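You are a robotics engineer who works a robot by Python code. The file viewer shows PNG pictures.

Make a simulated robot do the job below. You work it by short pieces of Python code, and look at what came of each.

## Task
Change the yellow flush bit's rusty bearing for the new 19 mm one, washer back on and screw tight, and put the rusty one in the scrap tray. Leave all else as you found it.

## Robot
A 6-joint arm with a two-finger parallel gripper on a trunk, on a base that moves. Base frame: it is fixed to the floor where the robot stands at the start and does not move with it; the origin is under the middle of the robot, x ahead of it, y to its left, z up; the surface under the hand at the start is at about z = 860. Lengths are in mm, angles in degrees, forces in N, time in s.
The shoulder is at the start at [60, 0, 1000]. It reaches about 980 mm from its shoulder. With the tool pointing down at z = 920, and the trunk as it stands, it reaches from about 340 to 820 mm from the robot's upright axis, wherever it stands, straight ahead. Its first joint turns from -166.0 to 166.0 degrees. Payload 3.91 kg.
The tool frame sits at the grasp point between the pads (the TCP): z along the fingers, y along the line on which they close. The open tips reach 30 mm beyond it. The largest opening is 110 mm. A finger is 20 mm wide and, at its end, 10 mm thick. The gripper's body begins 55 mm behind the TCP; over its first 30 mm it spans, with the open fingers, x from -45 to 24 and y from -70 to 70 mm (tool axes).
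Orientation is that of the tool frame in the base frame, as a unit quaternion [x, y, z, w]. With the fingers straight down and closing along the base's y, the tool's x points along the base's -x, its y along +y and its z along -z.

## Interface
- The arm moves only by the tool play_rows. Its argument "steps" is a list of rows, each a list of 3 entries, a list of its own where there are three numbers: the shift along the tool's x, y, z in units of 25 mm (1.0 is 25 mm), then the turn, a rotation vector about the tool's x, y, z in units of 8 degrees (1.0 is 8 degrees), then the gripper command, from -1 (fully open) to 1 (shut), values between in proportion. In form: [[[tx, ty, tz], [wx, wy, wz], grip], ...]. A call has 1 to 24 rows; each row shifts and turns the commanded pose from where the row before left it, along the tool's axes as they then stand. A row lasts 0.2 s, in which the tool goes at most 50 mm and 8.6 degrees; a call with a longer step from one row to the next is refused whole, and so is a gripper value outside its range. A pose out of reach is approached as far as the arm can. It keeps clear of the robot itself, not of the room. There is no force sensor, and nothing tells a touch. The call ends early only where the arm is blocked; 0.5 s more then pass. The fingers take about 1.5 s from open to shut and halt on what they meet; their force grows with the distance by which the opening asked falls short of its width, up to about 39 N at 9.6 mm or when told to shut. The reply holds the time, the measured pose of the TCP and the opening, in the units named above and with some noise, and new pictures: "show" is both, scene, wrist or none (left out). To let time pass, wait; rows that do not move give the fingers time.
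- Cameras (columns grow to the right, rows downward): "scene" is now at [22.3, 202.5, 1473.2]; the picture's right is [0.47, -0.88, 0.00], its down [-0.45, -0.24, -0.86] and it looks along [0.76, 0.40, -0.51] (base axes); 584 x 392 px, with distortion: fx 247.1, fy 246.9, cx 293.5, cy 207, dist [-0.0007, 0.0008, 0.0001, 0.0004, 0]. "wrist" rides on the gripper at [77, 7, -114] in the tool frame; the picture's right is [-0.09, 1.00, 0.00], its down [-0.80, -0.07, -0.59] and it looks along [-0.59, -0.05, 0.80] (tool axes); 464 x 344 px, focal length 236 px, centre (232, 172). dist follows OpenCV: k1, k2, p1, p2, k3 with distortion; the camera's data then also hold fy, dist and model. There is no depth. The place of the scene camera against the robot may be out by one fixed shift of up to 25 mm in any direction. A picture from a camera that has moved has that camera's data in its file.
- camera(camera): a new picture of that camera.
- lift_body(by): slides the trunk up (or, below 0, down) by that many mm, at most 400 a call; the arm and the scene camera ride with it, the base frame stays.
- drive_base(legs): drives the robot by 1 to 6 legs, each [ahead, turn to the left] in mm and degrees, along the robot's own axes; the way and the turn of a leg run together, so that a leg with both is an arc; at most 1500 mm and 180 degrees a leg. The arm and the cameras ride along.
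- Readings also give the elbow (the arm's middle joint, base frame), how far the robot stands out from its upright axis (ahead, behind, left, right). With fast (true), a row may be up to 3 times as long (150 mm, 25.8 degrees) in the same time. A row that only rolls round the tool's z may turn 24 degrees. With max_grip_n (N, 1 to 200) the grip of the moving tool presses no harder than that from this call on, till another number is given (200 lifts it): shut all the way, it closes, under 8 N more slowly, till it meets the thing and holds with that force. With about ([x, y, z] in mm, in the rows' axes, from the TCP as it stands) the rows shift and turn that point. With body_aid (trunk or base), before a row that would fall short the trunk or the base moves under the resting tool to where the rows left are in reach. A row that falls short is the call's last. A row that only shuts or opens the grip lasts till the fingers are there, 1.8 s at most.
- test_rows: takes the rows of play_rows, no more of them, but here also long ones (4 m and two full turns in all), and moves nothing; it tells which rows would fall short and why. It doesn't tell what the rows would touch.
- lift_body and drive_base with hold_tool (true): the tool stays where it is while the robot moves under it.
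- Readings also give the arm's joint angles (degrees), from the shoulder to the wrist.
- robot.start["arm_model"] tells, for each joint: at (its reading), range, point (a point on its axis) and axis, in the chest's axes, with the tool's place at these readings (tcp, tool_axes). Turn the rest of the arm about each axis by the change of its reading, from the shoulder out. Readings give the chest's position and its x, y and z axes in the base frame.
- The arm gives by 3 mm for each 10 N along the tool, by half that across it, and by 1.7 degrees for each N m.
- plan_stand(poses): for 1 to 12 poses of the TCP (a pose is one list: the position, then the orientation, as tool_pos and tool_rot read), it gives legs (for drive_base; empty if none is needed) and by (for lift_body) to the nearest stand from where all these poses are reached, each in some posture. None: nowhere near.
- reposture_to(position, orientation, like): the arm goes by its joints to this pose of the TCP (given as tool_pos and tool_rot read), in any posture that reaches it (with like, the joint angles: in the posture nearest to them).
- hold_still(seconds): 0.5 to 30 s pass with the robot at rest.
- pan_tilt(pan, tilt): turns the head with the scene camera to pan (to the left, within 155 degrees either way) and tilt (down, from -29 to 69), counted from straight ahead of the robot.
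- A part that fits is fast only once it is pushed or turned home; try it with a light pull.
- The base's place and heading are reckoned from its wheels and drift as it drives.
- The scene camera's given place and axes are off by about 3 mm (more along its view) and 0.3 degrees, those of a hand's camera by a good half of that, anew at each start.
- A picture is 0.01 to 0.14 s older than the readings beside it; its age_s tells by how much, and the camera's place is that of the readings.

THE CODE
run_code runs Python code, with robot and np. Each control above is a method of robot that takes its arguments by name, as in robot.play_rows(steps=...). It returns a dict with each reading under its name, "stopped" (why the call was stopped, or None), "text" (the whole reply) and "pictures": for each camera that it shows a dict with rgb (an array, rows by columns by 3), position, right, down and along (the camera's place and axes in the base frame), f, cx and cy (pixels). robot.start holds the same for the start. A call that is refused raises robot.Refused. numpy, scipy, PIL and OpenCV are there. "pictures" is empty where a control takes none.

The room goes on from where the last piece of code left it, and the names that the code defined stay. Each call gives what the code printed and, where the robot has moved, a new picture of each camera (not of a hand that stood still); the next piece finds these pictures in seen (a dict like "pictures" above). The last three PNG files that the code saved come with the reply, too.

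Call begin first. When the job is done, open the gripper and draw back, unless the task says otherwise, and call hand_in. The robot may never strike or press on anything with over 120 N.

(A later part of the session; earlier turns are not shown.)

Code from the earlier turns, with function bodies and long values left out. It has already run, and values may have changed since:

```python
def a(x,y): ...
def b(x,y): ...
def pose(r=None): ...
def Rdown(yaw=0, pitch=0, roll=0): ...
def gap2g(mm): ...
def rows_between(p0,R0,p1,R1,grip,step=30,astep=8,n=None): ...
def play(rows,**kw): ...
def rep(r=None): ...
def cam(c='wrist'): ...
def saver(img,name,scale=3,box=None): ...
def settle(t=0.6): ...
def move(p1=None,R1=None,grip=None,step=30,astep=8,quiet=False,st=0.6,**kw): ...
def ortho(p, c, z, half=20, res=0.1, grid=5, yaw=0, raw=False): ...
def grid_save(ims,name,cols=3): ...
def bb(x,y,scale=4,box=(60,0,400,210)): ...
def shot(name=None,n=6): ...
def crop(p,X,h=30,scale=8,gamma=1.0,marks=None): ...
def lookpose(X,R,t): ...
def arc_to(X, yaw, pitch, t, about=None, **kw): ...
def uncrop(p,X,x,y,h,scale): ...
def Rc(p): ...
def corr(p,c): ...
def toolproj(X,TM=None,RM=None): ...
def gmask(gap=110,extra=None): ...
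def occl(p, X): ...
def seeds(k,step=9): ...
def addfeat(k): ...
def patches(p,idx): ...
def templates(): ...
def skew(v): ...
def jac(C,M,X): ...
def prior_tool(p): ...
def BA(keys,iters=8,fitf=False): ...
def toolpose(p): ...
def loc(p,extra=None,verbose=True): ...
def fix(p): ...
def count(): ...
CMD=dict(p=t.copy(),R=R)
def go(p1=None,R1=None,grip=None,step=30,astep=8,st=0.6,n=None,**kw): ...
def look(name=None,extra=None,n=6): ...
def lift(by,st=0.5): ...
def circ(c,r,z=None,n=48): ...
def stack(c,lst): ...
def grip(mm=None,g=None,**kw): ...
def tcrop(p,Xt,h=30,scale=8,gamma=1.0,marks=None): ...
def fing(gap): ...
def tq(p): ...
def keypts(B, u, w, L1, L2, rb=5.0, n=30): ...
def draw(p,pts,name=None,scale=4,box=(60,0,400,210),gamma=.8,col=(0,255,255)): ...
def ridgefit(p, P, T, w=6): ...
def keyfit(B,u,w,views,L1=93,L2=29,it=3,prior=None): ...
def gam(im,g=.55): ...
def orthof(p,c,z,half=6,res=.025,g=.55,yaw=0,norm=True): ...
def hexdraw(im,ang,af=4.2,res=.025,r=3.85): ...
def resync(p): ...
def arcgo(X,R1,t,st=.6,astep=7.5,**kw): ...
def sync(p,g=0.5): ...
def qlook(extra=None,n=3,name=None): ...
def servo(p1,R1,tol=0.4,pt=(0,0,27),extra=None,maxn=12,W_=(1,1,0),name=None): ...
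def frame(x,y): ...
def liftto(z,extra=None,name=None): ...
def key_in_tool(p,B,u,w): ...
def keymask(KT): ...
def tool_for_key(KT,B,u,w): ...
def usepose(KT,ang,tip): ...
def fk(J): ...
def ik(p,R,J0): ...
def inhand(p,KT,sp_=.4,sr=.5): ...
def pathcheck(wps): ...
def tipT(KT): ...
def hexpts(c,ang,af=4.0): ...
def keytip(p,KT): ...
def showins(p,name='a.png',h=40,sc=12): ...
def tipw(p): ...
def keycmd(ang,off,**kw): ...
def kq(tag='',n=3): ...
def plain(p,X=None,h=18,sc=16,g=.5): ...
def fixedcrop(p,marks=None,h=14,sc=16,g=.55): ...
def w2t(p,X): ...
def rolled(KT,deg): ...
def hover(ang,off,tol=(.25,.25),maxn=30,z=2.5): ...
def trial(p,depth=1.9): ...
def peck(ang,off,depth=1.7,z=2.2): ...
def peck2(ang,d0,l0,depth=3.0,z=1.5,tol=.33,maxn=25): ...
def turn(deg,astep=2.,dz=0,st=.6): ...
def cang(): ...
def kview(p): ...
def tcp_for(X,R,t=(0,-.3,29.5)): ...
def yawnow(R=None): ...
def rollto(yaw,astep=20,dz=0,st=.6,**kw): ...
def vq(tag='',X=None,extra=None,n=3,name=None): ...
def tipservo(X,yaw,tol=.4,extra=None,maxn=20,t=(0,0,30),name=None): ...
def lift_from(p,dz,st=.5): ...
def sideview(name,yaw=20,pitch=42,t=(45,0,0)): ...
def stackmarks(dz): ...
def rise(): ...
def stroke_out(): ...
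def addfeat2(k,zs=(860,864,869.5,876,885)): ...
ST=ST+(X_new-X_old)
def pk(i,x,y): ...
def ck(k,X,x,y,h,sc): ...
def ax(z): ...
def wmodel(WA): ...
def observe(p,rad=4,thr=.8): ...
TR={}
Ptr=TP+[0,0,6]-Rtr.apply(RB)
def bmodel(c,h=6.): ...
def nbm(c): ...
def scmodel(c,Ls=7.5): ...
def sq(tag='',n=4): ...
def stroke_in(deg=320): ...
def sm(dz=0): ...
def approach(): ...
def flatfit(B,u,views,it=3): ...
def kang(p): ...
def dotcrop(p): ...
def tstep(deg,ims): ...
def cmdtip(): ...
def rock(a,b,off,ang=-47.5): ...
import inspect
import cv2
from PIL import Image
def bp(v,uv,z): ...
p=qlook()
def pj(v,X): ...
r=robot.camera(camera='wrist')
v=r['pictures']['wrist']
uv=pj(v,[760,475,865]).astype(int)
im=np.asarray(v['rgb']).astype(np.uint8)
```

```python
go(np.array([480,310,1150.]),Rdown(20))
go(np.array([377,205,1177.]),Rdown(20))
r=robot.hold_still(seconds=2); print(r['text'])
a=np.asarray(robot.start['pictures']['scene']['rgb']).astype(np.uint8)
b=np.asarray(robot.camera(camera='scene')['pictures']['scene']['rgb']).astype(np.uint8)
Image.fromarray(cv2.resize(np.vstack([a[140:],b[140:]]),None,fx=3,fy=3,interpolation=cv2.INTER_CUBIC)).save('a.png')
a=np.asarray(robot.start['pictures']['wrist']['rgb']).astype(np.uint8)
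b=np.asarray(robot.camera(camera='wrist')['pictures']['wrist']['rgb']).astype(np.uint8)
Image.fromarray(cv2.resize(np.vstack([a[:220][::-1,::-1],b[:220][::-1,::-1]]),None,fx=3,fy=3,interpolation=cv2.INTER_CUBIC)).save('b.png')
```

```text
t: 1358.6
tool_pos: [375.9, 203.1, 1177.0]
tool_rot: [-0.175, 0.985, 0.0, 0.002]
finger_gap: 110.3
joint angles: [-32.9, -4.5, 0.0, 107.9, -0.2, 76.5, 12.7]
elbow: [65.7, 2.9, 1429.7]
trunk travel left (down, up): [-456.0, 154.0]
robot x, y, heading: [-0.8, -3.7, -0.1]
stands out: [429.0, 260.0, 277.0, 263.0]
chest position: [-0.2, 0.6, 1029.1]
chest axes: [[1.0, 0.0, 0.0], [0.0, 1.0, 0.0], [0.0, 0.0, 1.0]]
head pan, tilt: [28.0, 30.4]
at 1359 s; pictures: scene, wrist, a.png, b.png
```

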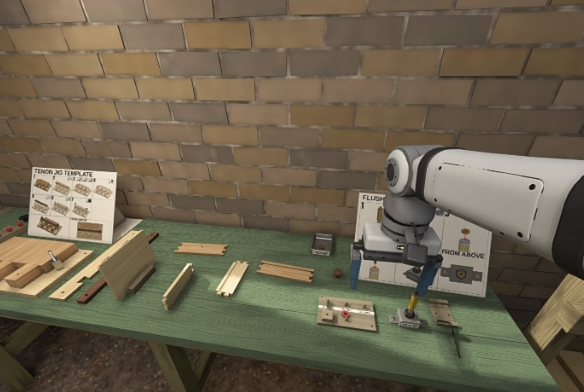

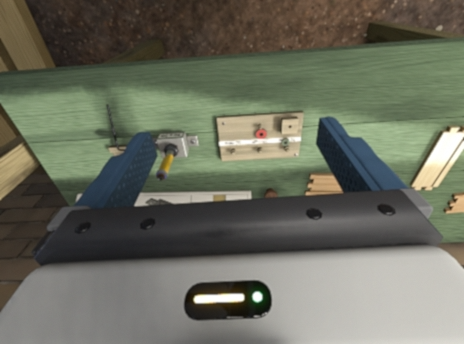

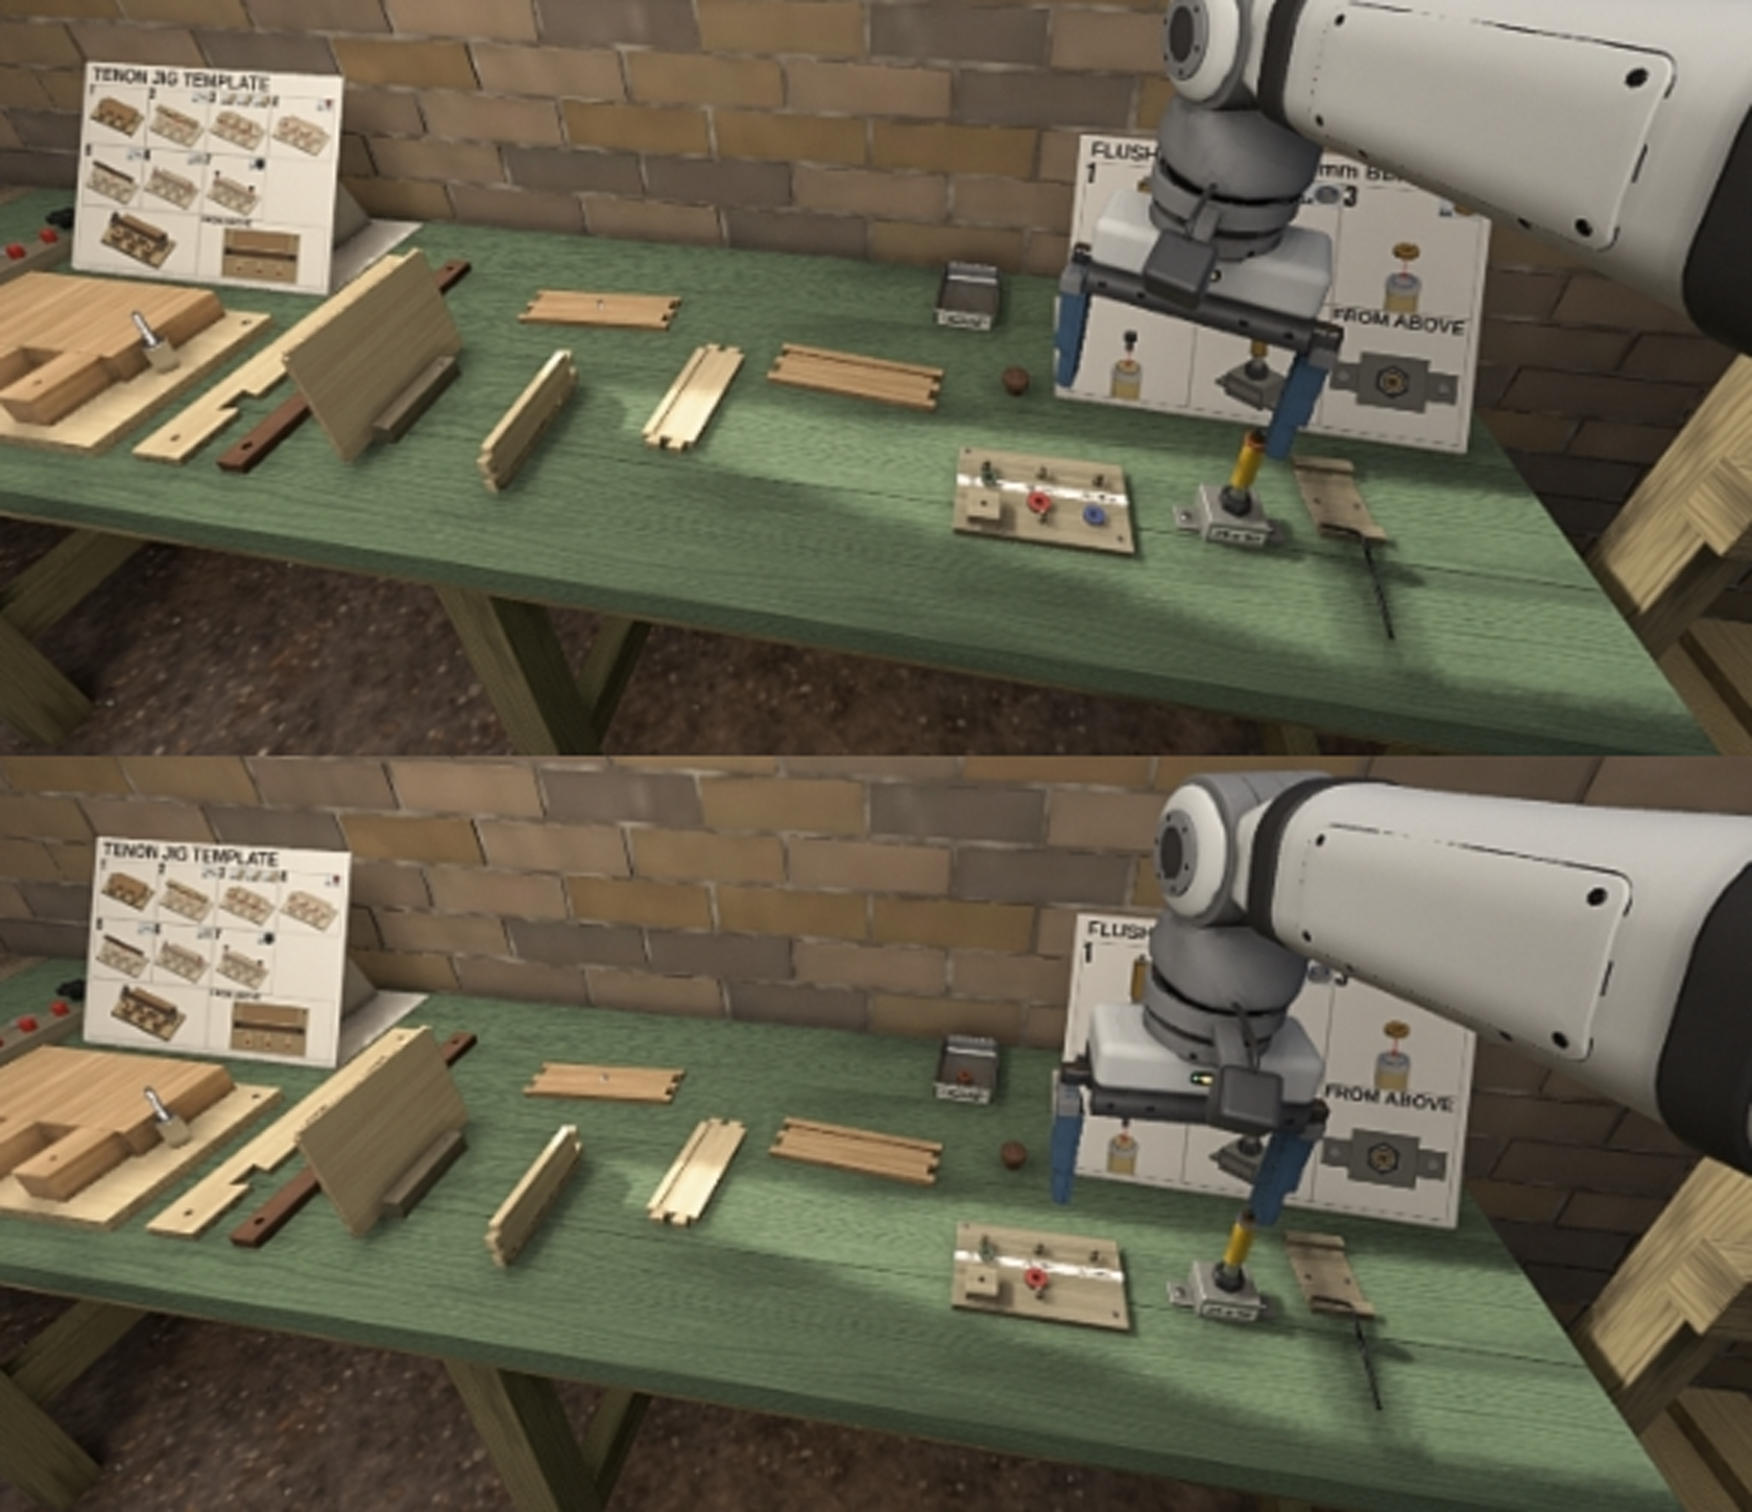

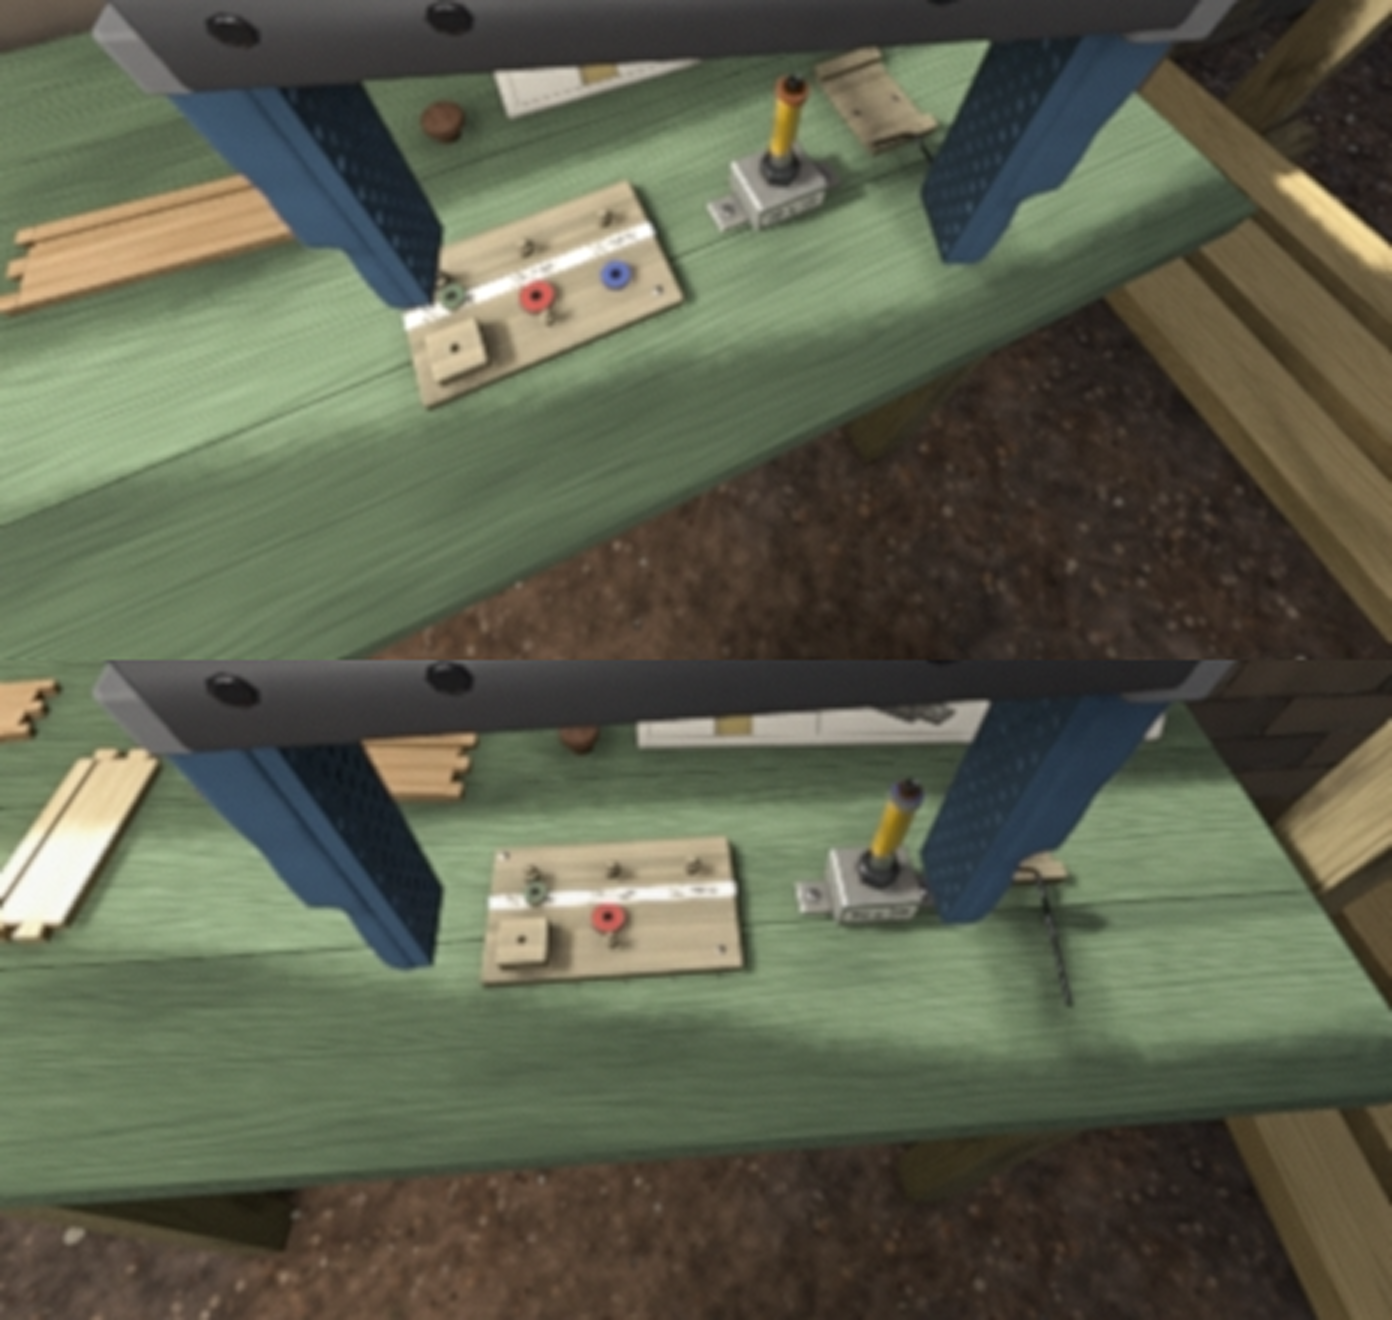

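Request:
hand_in()

```text
Handed in.
```

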